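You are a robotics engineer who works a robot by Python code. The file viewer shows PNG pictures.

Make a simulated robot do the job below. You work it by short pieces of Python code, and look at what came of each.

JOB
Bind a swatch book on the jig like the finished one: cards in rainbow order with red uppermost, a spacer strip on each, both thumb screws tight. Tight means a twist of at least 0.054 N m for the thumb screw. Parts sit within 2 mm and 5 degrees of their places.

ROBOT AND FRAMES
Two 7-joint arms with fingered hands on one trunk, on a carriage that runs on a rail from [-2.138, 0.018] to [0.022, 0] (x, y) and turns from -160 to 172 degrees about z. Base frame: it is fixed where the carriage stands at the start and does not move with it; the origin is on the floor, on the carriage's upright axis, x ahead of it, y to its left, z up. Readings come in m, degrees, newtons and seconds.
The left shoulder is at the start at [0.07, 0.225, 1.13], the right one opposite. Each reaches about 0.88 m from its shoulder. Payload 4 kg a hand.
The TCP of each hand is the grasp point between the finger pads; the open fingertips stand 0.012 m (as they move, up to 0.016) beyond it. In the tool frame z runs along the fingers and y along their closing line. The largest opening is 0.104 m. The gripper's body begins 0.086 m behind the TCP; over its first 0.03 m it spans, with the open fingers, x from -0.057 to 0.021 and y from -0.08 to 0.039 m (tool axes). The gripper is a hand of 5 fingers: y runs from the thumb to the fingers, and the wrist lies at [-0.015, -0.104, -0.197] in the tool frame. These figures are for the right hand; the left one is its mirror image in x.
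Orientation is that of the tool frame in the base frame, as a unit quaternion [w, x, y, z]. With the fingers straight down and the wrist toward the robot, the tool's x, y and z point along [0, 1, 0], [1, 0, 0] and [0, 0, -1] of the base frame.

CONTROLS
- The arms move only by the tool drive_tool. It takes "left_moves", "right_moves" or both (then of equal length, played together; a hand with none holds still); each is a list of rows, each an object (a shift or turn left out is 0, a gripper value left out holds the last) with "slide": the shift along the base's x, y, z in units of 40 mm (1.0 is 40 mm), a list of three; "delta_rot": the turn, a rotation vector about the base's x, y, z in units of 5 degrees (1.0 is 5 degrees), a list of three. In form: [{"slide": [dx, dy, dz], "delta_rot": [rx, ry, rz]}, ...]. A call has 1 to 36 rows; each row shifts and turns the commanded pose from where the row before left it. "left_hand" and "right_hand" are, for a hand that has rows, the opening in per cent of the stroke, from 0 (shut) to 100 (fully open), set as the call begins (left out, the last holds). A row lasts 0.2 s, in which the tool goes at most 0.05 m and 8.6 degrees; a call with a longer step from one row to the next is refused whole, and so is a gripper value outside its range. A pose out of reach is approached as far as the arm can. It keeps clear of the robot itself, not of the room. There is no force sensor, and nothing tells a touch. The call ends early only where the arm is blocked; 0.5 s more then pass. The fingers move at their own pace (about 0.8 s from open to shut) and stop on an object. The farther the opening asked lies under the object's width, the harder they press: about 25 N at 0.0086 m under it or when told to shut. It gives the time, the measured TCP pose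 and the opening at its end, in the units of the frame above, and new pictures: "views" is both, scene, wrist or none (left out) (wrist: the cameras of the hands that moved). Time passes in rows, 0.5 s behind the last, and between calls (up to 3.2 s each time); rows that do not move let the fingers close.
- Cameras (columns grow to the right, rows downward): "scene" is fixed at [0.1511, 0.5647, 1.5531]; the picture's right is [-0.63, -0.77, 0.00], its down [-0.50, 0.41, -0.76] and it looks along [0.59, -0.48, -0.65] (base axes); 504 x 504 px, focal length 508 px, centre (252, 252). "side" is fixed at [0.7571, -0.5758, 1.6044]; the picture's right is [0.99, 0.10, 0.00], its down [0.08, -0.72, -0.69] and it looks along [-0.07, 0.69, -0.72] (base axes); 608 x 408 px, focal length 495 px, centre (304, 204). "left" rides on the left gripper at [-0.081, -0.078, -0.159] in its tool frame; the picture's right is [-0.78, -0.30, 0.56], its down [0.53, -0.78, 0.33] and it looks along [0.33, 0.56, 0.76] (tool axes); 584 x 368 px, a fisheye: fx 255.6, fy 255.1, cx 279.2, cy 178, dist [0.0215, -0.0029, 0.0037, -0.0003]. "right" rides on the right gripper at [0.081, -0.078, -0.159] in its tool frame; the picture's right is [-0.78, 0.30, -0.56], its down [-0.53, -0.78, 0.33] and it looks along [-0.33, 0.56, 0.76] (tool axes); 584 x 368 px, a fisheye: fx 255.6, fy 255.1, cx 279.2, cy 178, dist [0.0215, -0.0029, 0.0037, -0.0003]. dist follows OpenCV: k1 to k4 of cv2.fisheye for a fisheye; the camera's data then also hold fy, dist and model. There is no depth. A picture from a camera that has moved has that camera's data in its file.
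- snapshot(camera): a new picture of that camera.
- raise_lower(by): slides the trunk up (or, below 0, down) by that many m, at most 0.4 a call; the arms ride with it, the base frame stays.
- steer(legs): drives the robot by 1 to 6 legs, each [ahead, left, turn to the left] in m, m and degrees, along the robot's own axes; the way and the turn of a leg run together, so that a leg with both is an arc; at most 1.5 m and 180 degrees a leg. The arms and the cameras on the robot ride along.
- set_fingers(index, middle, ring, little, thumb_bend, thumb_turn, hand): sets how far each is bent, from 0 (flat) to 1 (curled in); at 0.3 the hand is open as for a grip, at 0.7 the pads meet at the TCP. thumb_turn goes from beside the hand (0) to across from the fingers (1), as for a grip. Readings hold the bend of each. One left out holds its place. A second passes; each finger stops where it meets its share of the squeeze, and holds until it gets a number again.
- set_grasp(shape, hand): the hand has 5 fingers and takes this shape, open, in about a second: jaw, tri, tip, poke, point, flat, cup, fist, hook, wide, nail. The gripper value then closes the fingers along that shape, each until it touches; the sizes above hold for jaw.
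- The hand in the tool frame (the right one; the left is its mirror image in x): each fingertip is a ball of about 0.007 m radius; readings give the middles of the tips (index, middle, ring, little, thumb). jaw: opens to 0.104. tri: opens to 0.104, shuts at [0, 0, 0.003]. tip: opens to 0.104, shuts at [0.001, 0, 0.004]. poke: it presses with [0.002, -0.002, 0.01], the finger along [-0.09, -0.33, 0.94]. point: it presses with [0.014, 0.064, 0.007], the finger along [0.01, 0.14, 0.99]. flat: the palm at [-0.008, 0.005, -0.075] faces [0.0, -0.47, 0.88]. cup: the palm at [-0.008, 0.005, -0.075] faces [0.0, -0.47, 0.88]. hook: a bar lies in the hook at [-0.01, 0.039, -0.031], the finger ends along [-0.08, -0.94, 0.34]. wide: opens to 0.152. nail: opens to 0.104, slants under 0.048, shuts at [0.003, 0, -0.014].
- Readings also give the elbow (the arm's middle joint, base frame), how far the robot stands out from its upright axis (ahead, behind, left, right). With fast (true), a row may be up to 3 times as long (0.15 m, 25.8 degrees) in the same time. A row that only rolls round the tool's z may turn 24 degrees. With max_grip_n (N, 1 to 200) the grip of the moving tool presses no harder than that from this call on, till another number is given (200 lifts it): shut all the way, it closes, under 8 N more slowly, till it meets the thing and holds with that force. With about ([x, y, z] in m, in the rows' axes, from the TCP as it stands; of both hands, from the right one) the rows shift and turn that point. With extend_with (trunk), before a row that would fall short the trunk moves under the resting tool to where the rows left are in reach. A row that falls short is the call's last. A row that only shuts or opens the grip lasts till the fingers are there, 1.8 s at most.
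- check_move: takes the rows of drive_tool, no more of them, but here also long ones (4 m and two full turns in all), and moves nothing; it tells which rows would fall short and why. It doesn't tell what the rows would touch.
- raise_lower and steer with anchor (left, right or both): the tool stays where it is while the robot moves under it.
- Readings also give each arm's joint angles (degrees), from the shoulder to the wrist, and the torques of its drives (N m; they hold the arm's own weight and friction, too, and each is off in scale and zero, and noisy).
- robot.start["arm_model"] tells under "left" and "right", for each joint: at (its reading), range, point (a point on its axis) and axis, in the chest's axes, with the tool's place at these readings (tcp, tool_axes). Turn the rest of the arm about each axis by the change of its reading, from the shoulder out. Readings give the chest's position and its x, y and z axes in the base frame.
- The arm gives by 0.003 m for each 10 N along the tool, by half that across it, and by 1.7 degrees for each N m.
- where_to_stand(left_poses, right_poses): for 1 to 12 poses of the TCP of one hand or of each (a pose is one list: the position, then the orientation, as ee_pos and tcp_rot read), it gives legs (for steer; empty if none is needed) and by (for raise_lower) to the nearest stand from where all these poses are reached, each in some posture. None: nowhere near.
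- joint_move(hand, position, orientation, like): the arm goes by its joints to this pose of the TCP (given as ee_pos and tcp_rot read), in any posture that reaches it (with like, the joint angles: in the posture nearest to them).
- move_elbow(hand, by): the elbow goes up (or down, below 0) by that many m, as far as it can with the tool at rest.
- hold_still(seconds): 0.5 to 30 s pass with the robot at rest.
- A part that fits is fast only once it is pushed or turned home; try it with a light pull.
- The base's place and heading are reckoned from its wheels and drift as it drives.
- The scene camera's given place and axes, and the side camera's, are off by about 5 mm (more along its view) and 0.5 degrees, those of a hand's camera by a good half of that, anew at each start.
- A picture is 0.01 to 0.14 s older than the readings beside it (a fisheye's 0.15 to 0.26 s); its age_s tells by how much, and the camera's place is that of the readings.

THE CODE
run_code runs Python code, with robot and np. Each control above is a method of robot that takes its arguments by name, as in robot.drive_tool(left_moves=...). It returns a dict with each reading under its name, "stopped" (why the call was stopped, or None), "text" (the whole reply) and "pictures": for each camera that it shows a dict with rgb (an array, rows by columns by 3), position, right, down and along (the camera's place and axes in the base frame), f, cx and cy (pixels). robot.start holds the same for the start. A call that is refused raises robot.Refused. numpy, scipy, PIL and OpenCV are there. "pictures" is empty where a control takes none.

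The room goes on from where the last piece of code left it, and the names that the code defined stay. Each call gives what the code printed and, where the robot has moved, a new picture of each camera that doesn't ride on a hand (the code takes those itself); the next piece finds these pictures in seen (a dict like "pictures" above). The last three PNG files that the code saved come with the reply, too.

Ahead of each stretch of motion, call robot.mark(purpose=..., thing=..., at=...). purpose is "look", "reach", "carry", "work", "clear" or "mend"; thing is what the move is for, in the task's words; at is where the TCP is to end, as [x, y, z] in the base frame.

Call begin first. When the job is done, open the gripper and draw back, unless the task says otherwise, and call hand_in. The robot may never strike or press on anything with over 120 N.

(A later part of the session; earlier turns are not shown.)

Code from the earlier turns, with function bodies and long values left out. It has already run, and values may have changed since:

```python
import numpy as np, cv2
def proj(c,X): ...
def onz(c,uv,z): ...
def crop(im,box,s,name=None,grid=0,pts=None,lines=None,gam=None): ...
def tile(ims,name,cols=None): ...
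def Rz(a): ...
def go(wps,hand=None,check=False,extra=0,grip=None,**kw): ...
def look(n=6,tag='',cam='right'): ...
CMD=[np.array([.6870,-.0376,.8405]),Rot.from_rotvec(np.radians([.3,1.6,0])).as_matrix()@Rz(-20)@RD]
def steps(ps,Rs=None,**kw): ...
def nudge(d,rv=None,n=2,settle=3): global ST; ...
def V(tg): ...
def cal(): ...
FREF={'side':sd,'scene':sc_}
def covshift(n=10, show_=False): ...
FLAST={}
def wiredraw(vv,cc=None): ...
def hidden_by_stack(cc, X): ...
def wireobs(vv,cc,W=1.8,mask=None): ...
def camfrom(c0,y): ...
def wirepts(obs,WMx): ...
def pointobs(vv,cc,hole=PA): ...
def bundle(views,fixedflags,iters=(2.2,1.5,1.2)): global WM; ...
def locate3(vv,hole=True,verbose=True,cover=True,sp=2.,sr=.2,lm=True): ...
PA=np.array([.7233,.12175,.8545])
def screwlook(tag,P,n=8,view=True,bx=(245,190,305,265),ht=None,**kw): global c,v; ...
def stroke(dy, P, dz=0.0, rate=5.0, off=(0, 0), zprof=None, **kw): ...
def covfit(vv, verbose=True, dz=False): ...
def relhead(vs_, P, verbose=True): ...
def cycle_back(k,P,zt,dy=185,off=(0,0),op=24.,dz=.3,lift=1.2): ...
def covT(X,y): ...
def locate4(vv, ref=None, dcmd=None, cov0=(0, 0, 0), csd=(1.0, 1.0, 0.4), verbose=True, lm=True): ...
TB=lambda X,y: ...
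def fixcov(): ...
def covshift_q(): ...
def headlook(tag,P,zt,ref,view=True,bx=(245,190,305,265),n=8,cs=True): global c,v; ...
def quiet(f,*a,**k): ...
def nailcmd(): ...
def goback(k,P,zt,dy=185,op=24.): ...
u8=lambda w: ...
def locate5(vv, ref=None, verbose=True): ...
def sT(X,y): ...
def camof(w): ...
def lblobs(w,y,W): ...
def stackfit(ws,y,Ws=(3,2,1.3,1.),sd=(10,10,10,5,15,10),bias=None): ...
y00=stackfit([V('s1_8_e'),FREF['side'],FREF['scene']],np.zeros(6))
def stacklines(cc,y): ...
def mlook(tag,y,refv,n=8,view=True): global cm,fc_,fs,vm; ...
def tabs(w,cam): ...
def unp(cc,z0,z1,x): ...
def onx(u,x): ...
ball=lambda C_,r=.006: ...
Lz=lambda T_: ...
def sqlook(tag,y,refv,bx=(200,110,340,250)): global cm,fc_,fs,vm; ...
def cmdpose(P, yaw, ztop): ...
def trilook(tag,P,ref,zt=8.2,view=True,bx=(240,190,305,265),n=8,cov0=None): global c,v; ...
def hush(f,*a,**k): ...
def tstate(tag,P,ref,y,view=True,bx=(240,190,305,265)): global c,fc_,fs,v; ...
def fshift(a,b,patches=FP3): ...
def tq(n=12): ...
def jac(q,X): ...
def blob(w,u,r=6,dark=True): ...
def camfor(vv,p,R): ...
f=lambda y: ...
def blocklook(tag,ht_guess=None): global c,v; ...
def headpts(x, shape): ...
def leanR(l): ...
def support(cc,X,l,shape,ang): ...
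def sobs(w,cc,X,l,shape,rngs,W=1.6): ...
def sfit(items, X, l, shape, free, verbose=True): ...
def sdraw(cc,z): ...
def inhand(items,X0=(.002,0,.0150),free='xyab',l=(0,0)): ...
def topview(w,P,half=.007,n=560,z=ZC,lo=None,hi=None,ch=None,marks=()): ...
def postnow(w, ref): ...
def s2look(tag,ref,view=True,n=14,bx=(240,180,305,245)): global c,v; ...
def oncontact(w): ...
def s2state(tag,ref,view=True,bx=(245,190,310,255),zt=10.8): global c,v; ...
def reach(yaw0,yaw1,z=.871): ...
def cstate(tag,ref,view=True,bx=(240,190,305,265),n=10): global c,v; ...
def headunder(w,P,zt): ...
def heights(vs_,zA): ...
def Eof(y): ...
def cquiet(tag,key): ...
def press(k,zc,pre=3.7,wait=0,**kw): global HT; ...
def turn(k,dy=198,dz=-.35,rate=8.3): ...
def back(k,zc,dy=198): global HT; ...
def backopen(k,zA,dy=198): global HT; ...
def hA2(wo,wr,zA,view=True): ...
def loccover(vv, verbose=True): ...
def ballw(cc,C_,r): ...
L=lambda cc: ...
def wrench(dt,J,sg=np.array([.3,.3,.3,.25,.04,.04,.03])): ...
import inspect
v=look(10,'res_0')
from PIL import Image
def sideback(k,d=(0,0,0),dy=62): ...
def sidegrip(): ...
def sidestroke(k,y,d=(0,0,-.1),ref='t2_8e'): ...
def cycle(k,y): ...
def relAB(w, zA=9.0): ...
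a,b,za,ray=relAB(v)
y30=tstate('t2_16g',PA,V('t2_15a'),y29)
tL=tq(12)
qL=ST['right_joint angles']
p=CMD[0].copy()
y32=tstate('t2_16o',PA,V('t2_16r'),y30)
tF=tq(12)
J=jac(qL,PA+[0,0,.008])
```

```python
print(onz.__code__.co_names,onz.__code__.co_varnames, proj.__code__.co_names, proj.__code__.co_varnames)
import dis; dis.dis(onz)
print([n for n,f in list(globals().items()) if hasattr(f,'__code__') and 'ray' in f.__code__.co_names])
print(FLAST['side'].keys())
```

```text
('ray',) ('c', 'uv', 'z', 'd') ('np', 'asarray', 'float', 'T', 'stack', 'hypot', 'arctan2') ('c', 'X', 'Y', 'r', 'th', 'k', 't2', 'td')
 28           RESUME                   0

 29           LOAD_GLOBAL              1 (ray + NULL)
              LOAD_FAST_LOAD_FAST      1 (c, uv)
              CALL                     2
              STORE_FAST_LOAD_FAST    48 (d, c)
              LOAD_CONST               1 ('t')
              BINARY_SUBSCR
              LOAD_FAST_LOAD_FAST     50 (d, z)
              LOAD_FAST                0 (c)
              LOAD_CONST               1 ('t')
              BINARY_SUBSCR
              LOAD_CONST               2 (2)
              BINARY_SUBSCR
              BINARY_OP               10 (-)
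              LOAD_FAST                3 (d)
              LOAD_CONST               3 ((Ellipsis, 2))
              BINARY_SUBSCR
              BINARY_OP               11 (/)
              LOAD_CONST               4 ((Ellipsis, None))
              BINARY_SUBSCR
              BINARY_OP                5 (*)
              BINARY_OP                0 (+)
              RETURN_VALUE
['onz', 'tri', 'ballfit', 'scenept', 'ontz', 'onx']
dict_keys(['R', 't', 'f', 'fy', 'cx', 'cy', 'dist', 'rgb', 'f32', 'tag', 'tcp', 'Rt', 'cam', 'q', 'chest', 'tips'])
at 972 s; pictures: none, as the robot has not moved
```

```python
def ray(c,uv):
    uv=np.asarray(uv,float); x=(uv[...,0]-c['cx'])/c['f']; y=(uv[...,1]-c['cy'])/(c['fy'] if c.get('fy') else c['f'])
    if c.get('dist') is None: d=np.stack([x,y,np.ones_like(x)],-1)
    else:
        td=np.hypot(x,y); th=td.copy(); k=c['dist']
        for i in range(12): t2=th*th; th=td/(1+k[0]*t2+k[1]*t2**2+k[2]*t2**3+k[3]*t2**4)
        s=np.sin(th)/np.maximum(td,1e-12); d=np.stack([x*s,y*s,np.cos(th)],-1)
    d=d@c['R']; return d/np.linalg.norm(d,axis=-1,keepdims=True)
for w in (FLAST['side'],FLAST['scene'],v):
    print((onz(w,proj(w,PA[None])[0],PA[2])-PA).round(6))
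for cam in ('side','scene'):
    a=tabs(FREF[cam],cam); b=tabs(FLAST[cam],cam)
    print(cam,{k:((b[k][0]-a[k][0]).round(1).tolist(),a[k][1],b[k][1]) for k in a if k in b})
    print('   now',{k:b[k][0].tolist() for k in b})
print('stack',(y32-y00).round(2))
tile([crop(u8(FREF['side']),(295,205,360,295),10,grid=10,gam=.7),crop(u8(FLAST['side']),(295,205,360,295),10,grid=10,gam=.7),crop(u8(FLAST['side']),(352,305,417,395),10,grid=10,gam=.7)],'a.png')
tile([crop(u8(FREF['scene']),(218,232,312,312),10,grid=10,gam=.7),crop(u8(FLAST['scene']),(218,232,312,312),10,grid=10,gam=.7)],'b.png')
print(FREF['side'].get('tag'),FREF['scene'].get('tag'))
```

```text
[ 0. -0. -0.]
[0. 0. 0.]
[-0. -0.  0.]
side {'red': ([-0.4, -0.2], 26, 20), 'orange': ([-1.3, -0.3], 17, 22), 'yellow': ([-2.0, 1.2], 18, 18)}
   now {'red': [708.2, 95.8], 'orange': [707.8, 78.9], 'yellow': [706.4, 63.9], 'green': [707.1, 47.4], 'teal': [706.8, 31.6], 'blue': [707.3, 16.2], 'purple': [706.8, -0.0]}
scene {'red': ([-2.0, -1.3], 26, 11), 'orange': ([1.7, 0.1], 28, 29), 'yellow': ([0.0, -0.8], 23, 19), 'green': ([-0.6, 0.0], 6, 5), 'teal': ([0.2, -0.1], 23, 20), 'blue': ([0.2, 0.1], 15, 14), 'purple': ([-0.3, 0.3], 16, 17)}
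   now {'red': [704.1, 98.9], 'orange': [706.8, 83.1], 'yellow': [704.3, 66.5], 'green': [704.5, 47.6], 'teal': [704.8, 34.3], 'blue': [706.6, 17.2], 'purple': [705.2, 0.4]}
stack [-0.85 -0.44  0.52  0.35  0.51  0.46]
side_scr scene_scr
at 972 s; pictures: a.png, b.png
```

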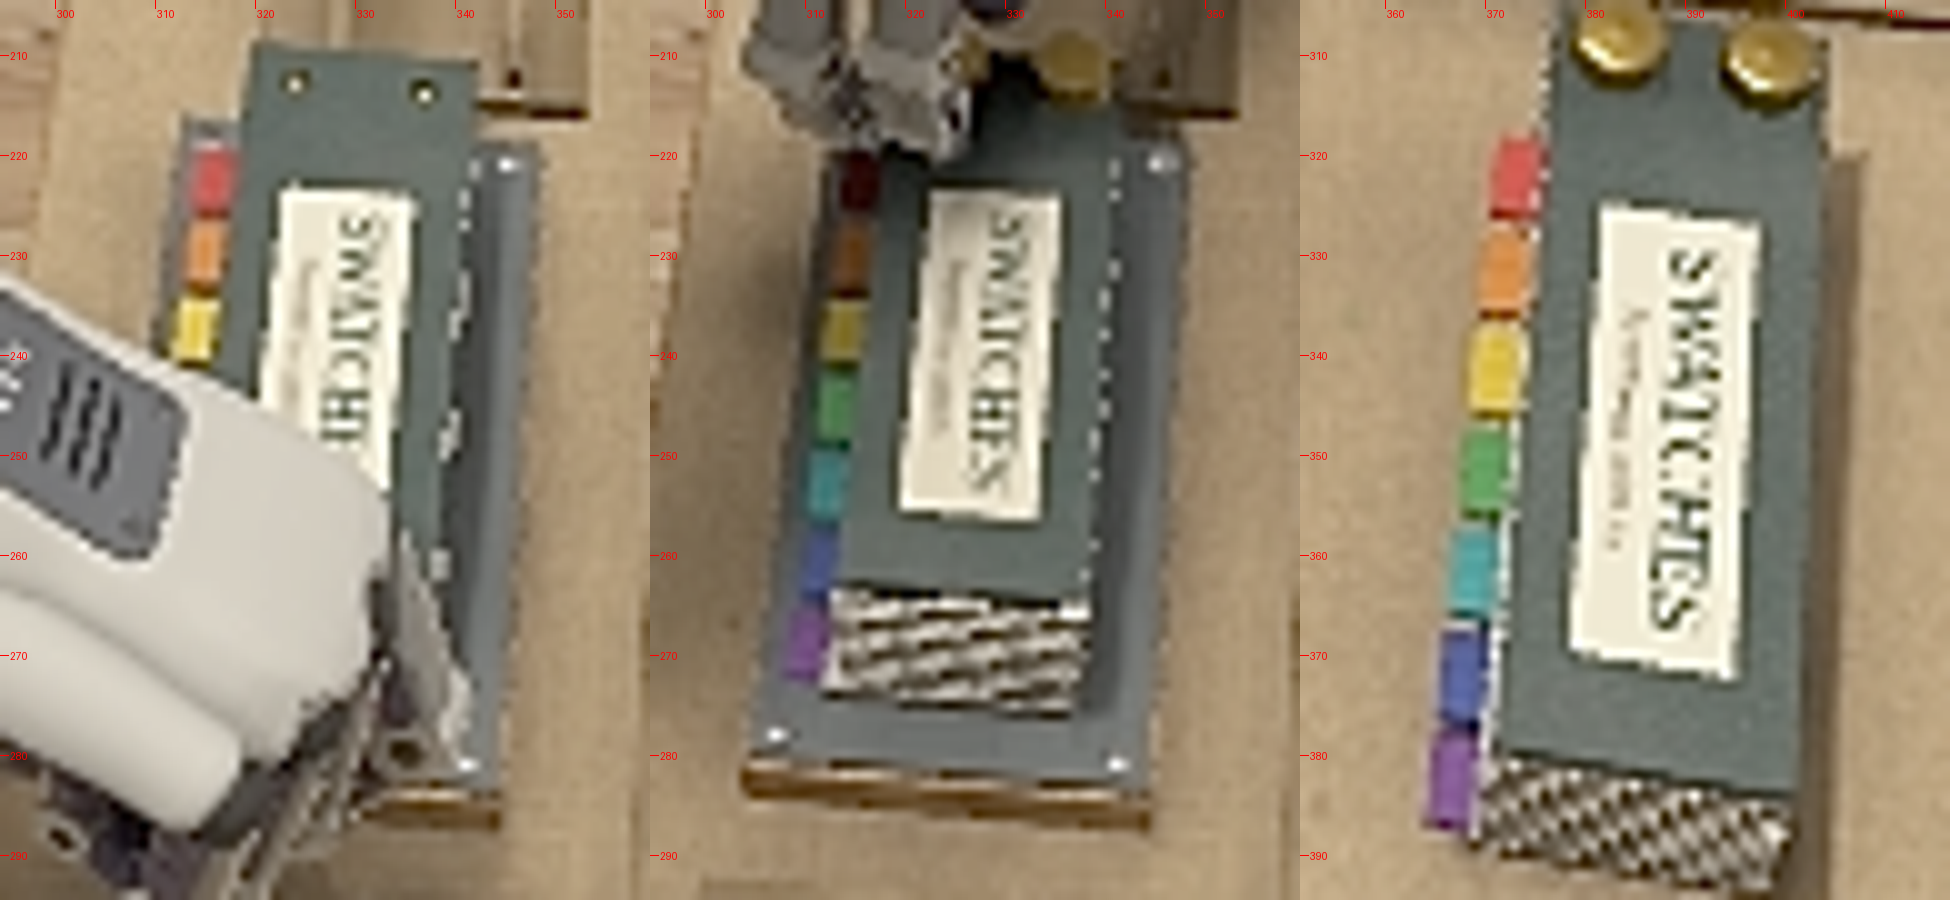

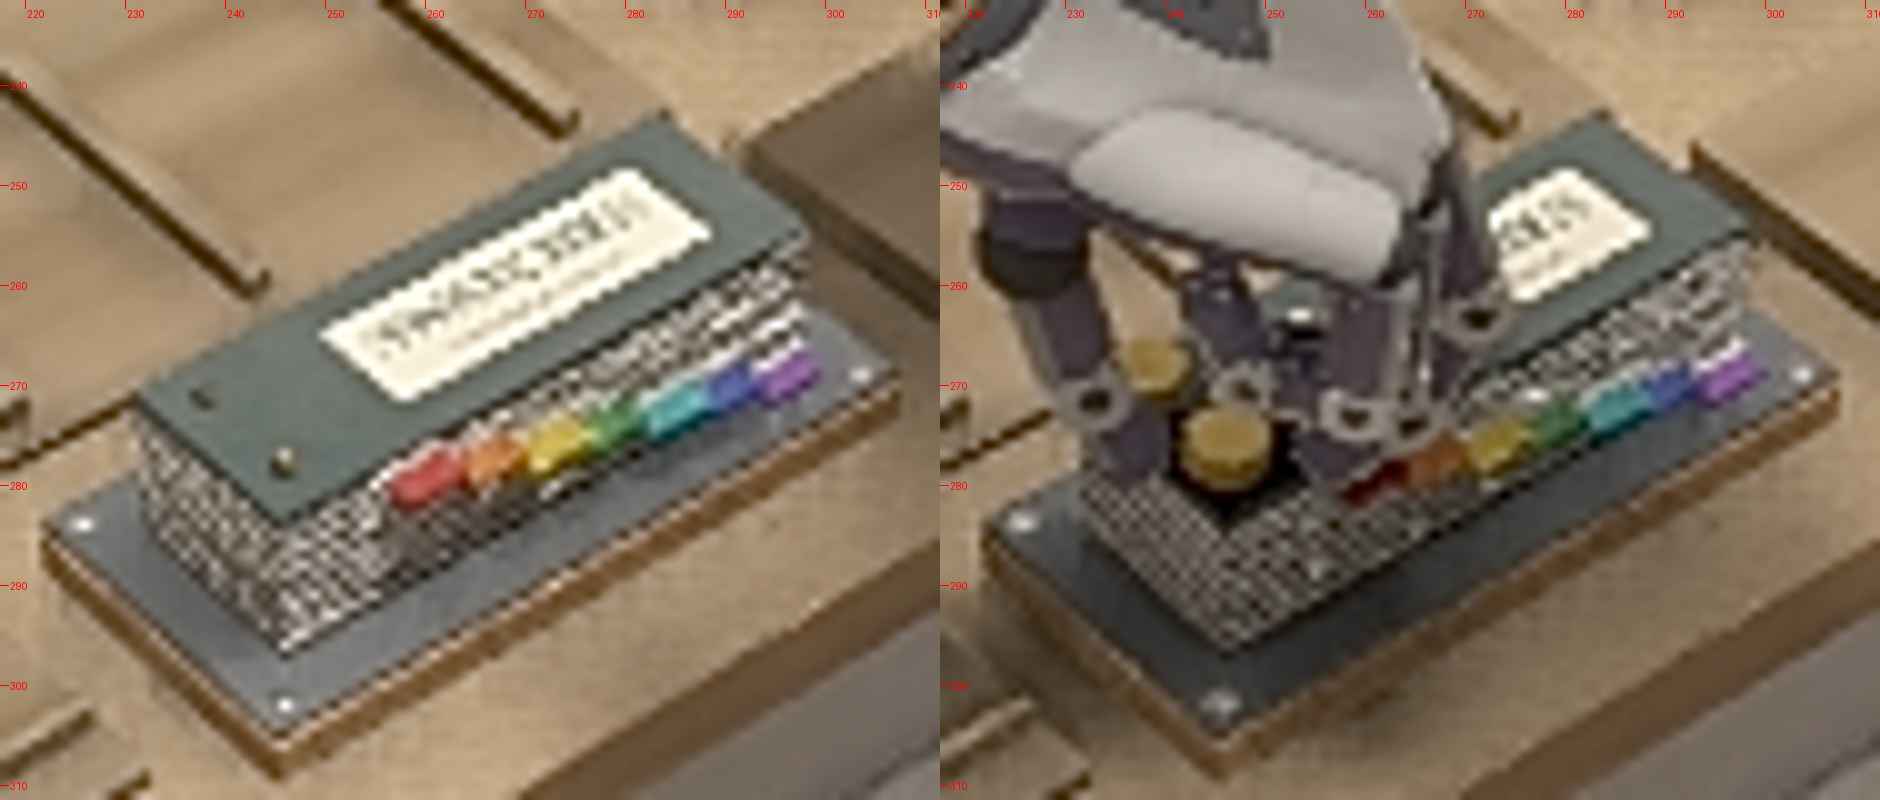

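```python
p=CMD[0].copy()
robot.mark(purpose='clear',thing='second thumb screw',at=[float(x) for x in p+[0,0,.045]])
quiet(steps,[p+[0,0,z] for z in (.004,.012,.023,.034,.042,.045,.045)])
v=look(14,'fin_up'); v['cmd']=(CMD[0].copy(),CMD[1].copy()); c=locate5(v,ref=V('t2_16o'),verbose=True)
fs=look(12,'','side'); fc_=look(12,'','scene')
y33=stackfit([v,fs,fc_],y32,Ws=(4,3,2,1.3,1),sd=(3,3,1,.5,1,3)); print((y33-y00).round(2),y00.round(2))
o=covshift(12)
Image.fromarray(u8(v)).resize((1168,736),Image.LANCZOS).save('b.png')
tile([crop(u8(v),(185,130,305,270),8,grid=10,gam=.6)],'a.png')
```

```text
fin_up true [0.7253 0.1206 0.91  ] sd [0.74 0.48 0.29] cover [0. 0. 0.] edges 163 pts 3
stack [-0.71 -1.32 -1.08 -0.03  0.61  0.77] sd [0.49 0.24 0.37 0.25 0.56 0.18] [42, 42, 37] rms 0.55
[-1.09 -0.8  -0.3   0.16  0.53  0.73] [ 0.38 -0.52 -0.78 -0.19  0.08  0.04]
side [([-0.13, -0.2], 0.96), ([-0.08, -0.05], 0.95), None]
scene [([-0.39, -0.17], 0.78), None, ([0.14, -0.36], 0.96)]
at 974 s; pictures: scene, side, b.png, a.png
```

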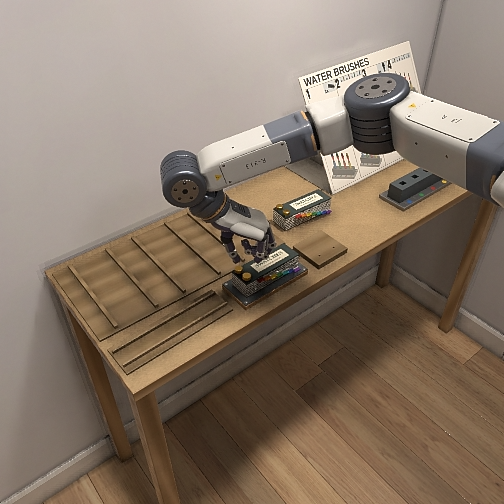

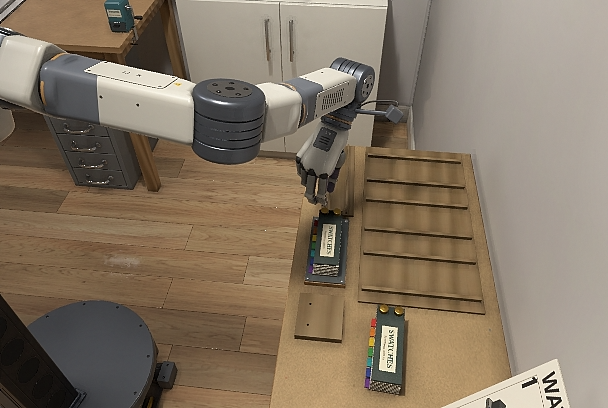

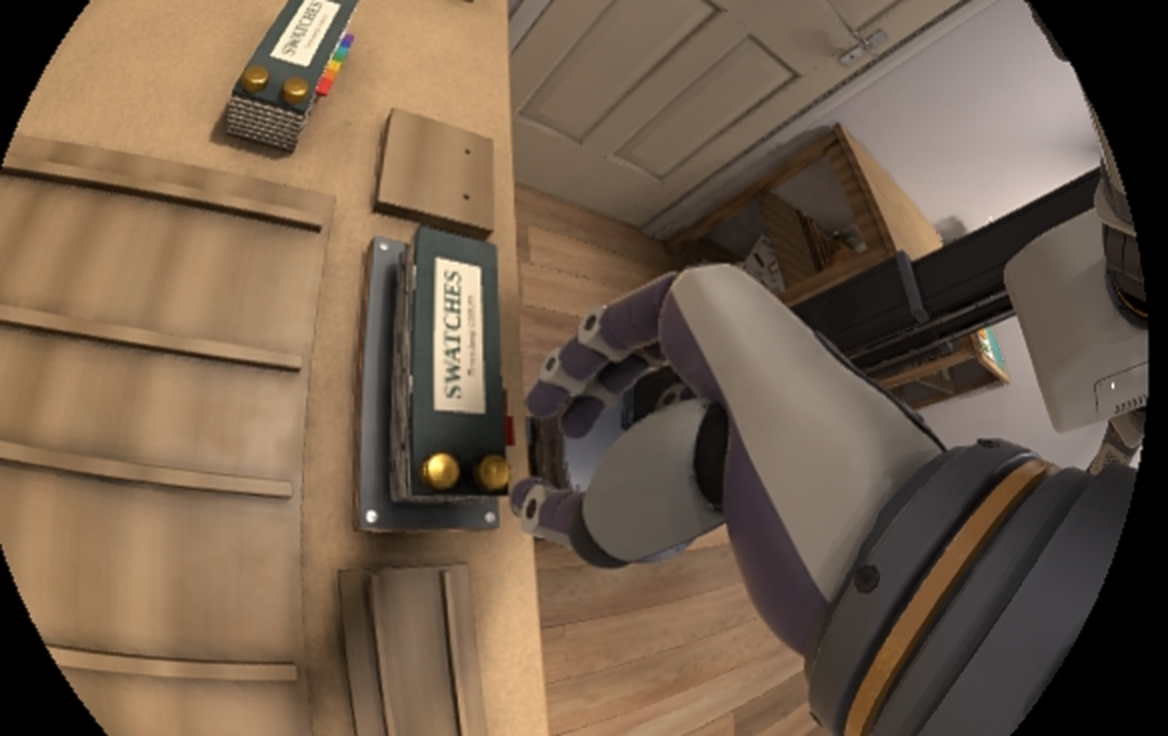

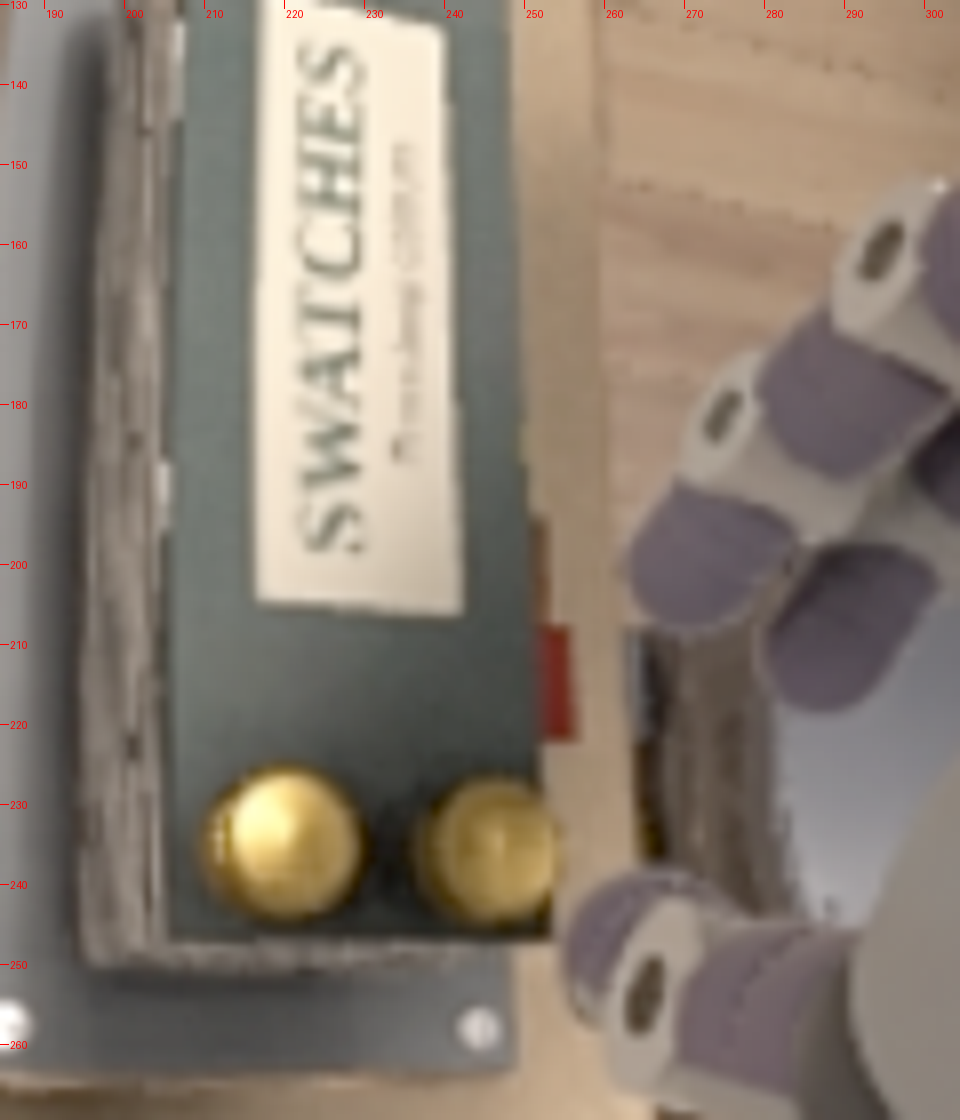

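```python
tile([crop(u8(v),(175,105,260,190),11,grid=10,gam=.6),crop(u8(v),(105,10,190,95),11,grid=10,gam=.6)],'a.png')
fs=look(24,'fin_side','side'); fc_=look(24,'fin_scene','scene')
tile([crop(u8(fs),(295,198,360,292),10,grid=10,gam=.7),crop(u8(fs),(352,301,417,395),10,grid=10,gam=.7)],'b.png')
tile([crop(u8(fc_),(218,232,312,312),10,grid=10,gam=.7),crop(u8(fc_),(262,172,346,242),11,grid=10,gam=.7)],'c.png')
for cam,w in (('side',fs),('scene',fc_)):
    a=tabs(FREF[cam],cam); b=tabs(w,cam)
    print(cam,{k:((b[k][0]-a[k][0]).round(1).tolist(),a[k][1],b[k][1]) for k in a if k in b})
    print('   now',{k:b[k][0].tolist() for k in b})
heights([v,V('t2_15r'),V('t2_16o'),V('t2_16r')],8.4)
```

```text
side {'red': ([-0.4, 0.4], 26, 22), 'orange': ([-1.1, -1.3], 17, 21), 'yellow': ([-2.0, 0.5], 18, 21)}
   now {'red': [708.2, 96.4], 'orange': [708.0, 77.9], 'yellow': [706.4, 63.2], 'green': [707.3, 47.4], 'teal': [706.8, 31.6], 'blue': [707.2, 16.1], 'purple': [706.8, 0.0]}
scene {'red': ([0.6, -1.1], 26, 21), 'orange': ([0.7, 0.5], 28, 28), 'yellow': ([1.2, -0.9], 23, 21), 'green': ([-0.5, 0.0], 6, 6), 'teal': ([0.3, -1.1], 23, 20), 'blue': ([-0.2, 0.1], 15, 13), 'purple': ([-0.3, 0.4], 16, 17)}
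   now {'red': [706.7, 99.1], 'orange': [705.8, 83.5], 'yellow': [705.5, 66.4], 'green': [704.6, 47.6], 'teal': [704.9, 33.3], 'blue': [706.2, 17.2], 'purple': [705.2, 0.5]}
A [-1.06 -1.06  7.26] B [-0.57 -0.68  7.45] diff -0.18
at 974 s; pictures: a.png, b.png, c.png
```

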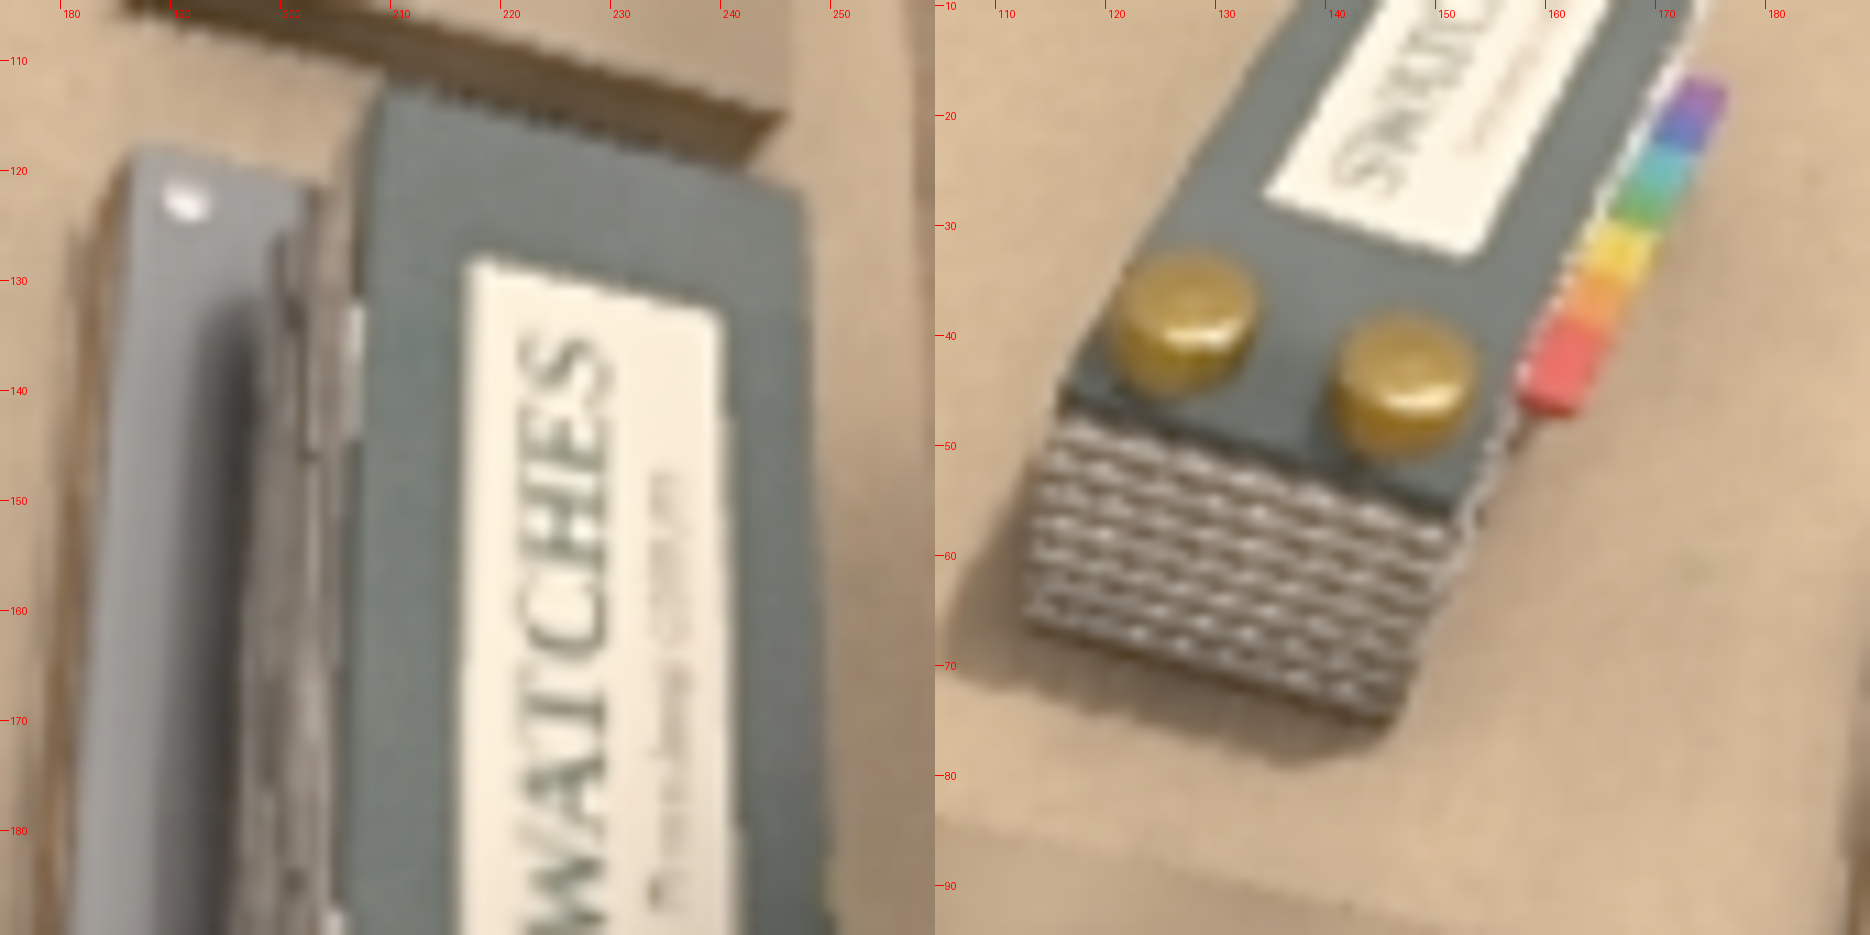

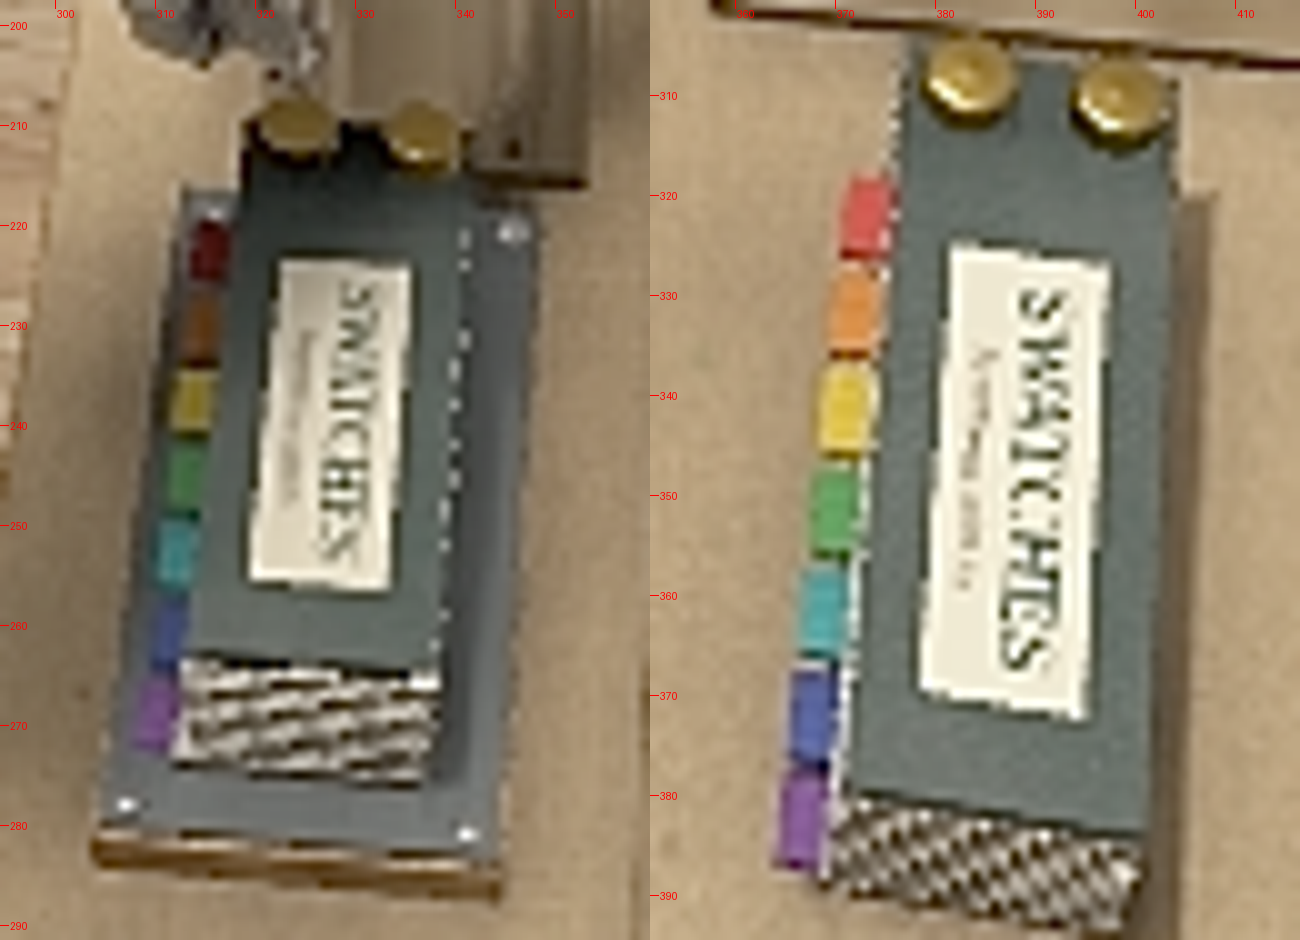

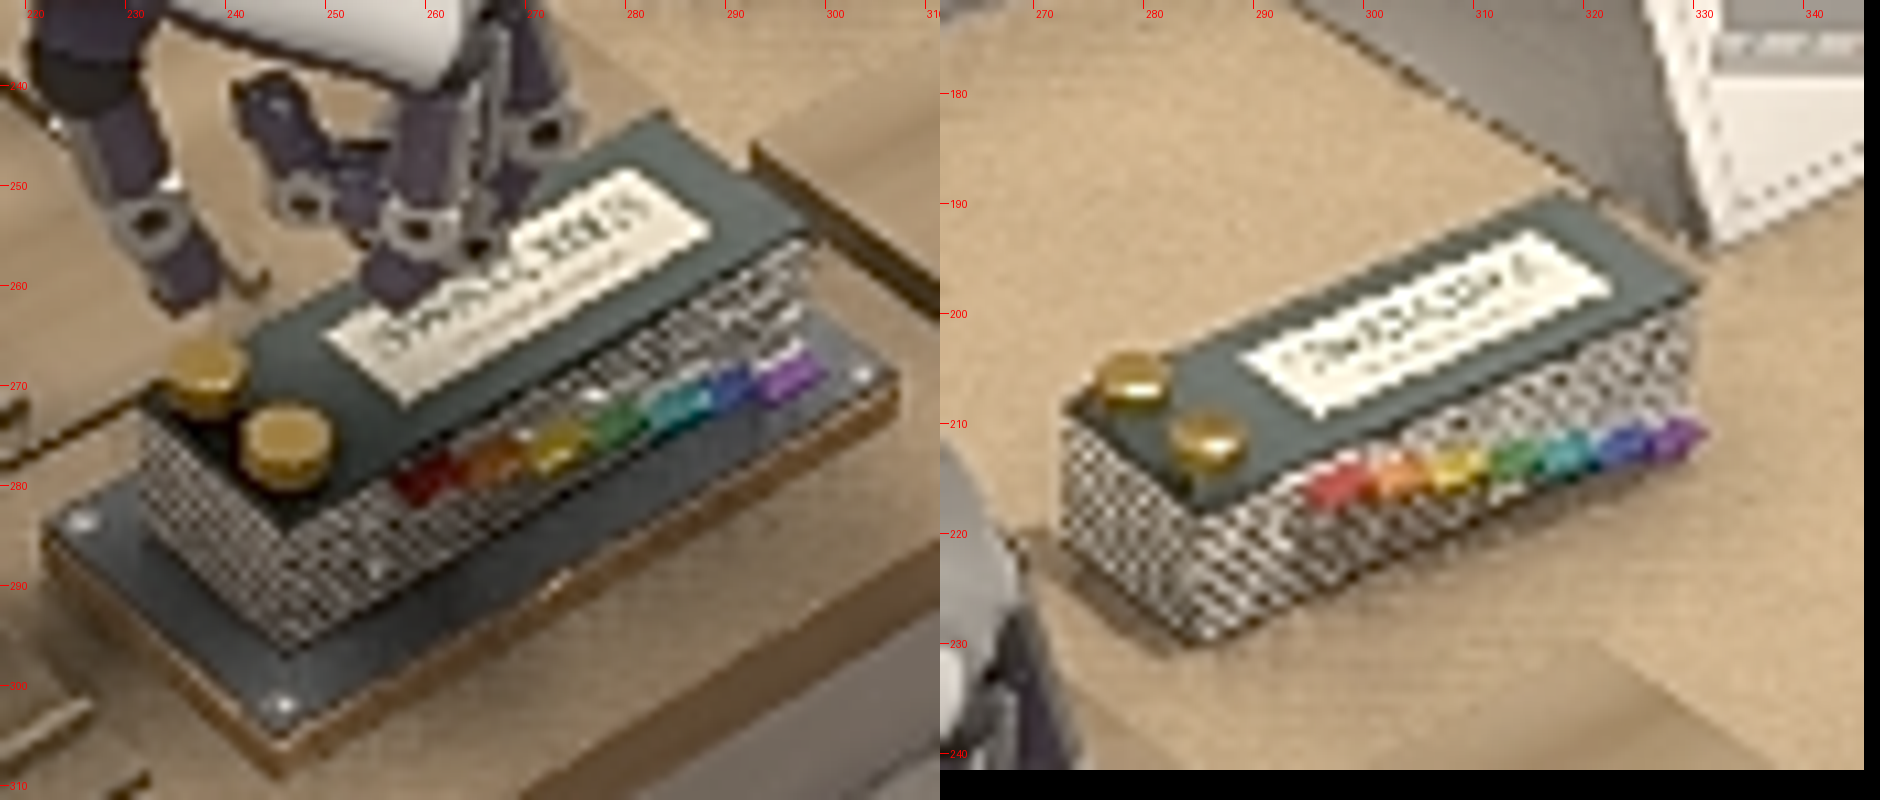

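```python
p=CMD[0].copy(); R=CMD[1].copy()
pe=p+[-.13,-.04,.10]
wps=[(p+[-.02,-.005,.045],R),(pe,Rz(20)@R)]
r=go(wps,check=True)
if 'short' not in r['text'].lower() or 'no row' in r['text'].lower() or 'none' in r['text'].lower():
    robot.mark(purpose='clear',thing='swatch book',at=[float(x) for x in pe])
    r=go(wps,hand=100.,grip=30)
```

```text
8 every row is in reach
right fingertips at the last pose, as now bent (base frame): [[0.598, 0.062, 1.008], [0.581, 0.062, 1.008], [0.568, 0.09, 1.067], [0.557, 0.093, 1.074], [0.594, 0.1, 1.009]]
t 975.7 stopped None tcp [0.5928, 0.0826, 1.0131] rotv [ -0.27  -0.27 -96.31] w 0.0969 tri
  q [33.6, 108.4, -47.9, 117.5, -78.7, 108.9, 5.1] elbow [0.5626, -0.1132, 1.3074] chest [0.0212, -0.0008, 1.222] base [0.0221, -0.0005, 74.9]
  bend [0.3, 0.3, 0.95, 0.96, 0.34, 0.98] tips [[0.0086, 0.0583, 0.0027], [-0.0088, 0.0588, 0.0043], [-0.0252, -0.0075, -0.055], [-0.0366, -0.0091, -0.0624], [-0.0004, -0.0593, 0.0021]]
  tq [2.41, 8.51, 8.27, 0.89, 0.02, 0.85, -0.05]
  rows 8 err mm [2.1 2.7 4.4] deg [-0.23 -0.12 -0.31]
at 976 s; pictures: scene, side
```

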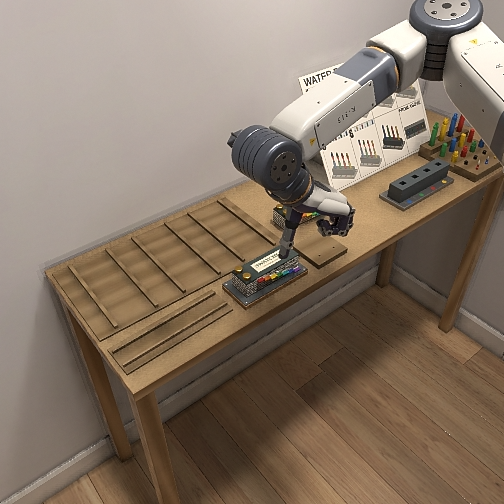

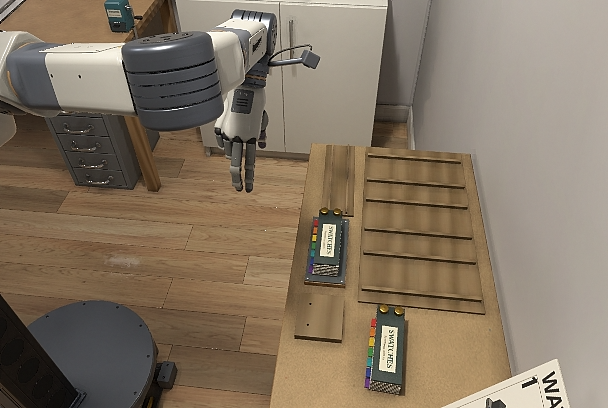

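```python
fs=look(16,'end_side','side'); fc_=look(16,'end_scene','scene'); v=look(10,'end_hand')
o=covshift(12)
for cam,w in (('side',fs),('scene',fc_)):
    a=tabs(FREF[cam],cam); b=tabs(w,cam)
    print(cam,{k:(b[k][0]-a[k][0]).round(1).tolist() for k in a if k in b}); print('   now',{k:b[k][0].tolist() for k in b})
s0=robot.start['pictures']; print(list(s0))
def side_by(a,b,sc,fn):
    im=np.concatenate([np.asarray(a,np.uint8),np.asarray(b,np.uint8)],1); Image.fromarray(im).resize((int(im.shape[1]*sc),int(im.shape[0]*sc)),Image.LANCZOS).save(fn)
side_by(s0['scene']['rgb'][60:410,30:504],u8(fc_)[60:410,30:504],2,'a.png')
side_by(s0['side']['rgb'][130:408,270:560],u8(fs)[130:408,270:560],3.2,'b.png')
Image.fromarray(u8(v)).resize((1752,1104),Image.LANCZOS).save('c.png')
```

```text
side [([-0.14, -0.15], 0.97), ([-0.09, -0.03], 0.96), None]
scene [([-0.27, -0.27], 0.99), ([-0.05, 0.03], 0.97), None]
side {'red': [-0.7, -0.1], 'orange': [-1.3, -0.4], 'yellow': [-1.3, 0.1]}
   now {'red': [707.9, 95.9], 'orange': [707.8, 78.8], 'yellow': [707.1, 62.8], 'green': [707.8, 47.2], 'teal': [707.4, 31.4], 'blue': [707.5, 15.9], 'purple': [706.8, -0.0]}
scene {'red': [-0.6, 0.0], 'orange': [-1.6, -0.2], 'yellow': [-0.4, -0.5], 'green': [-0.3, 0.0], 'teal': [0.2, -0.5], 'blue': [-0.1, -0.1], 'purple': [-0.4, 0.1]}
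   now {'red': [705.5, 100.2], 'orange': [703.5, 82.8], 'yellow': [703.9, 66.8], 'green': [704.8, 47.6], 'teal': [704.8, 33.9], 'blue': [706.3, 17.0], 'purple': [705.1, 0.2]}
['scene', 'right', 'left', 'side']
at 984 s; pictures: a.png, b.png, c.png
```

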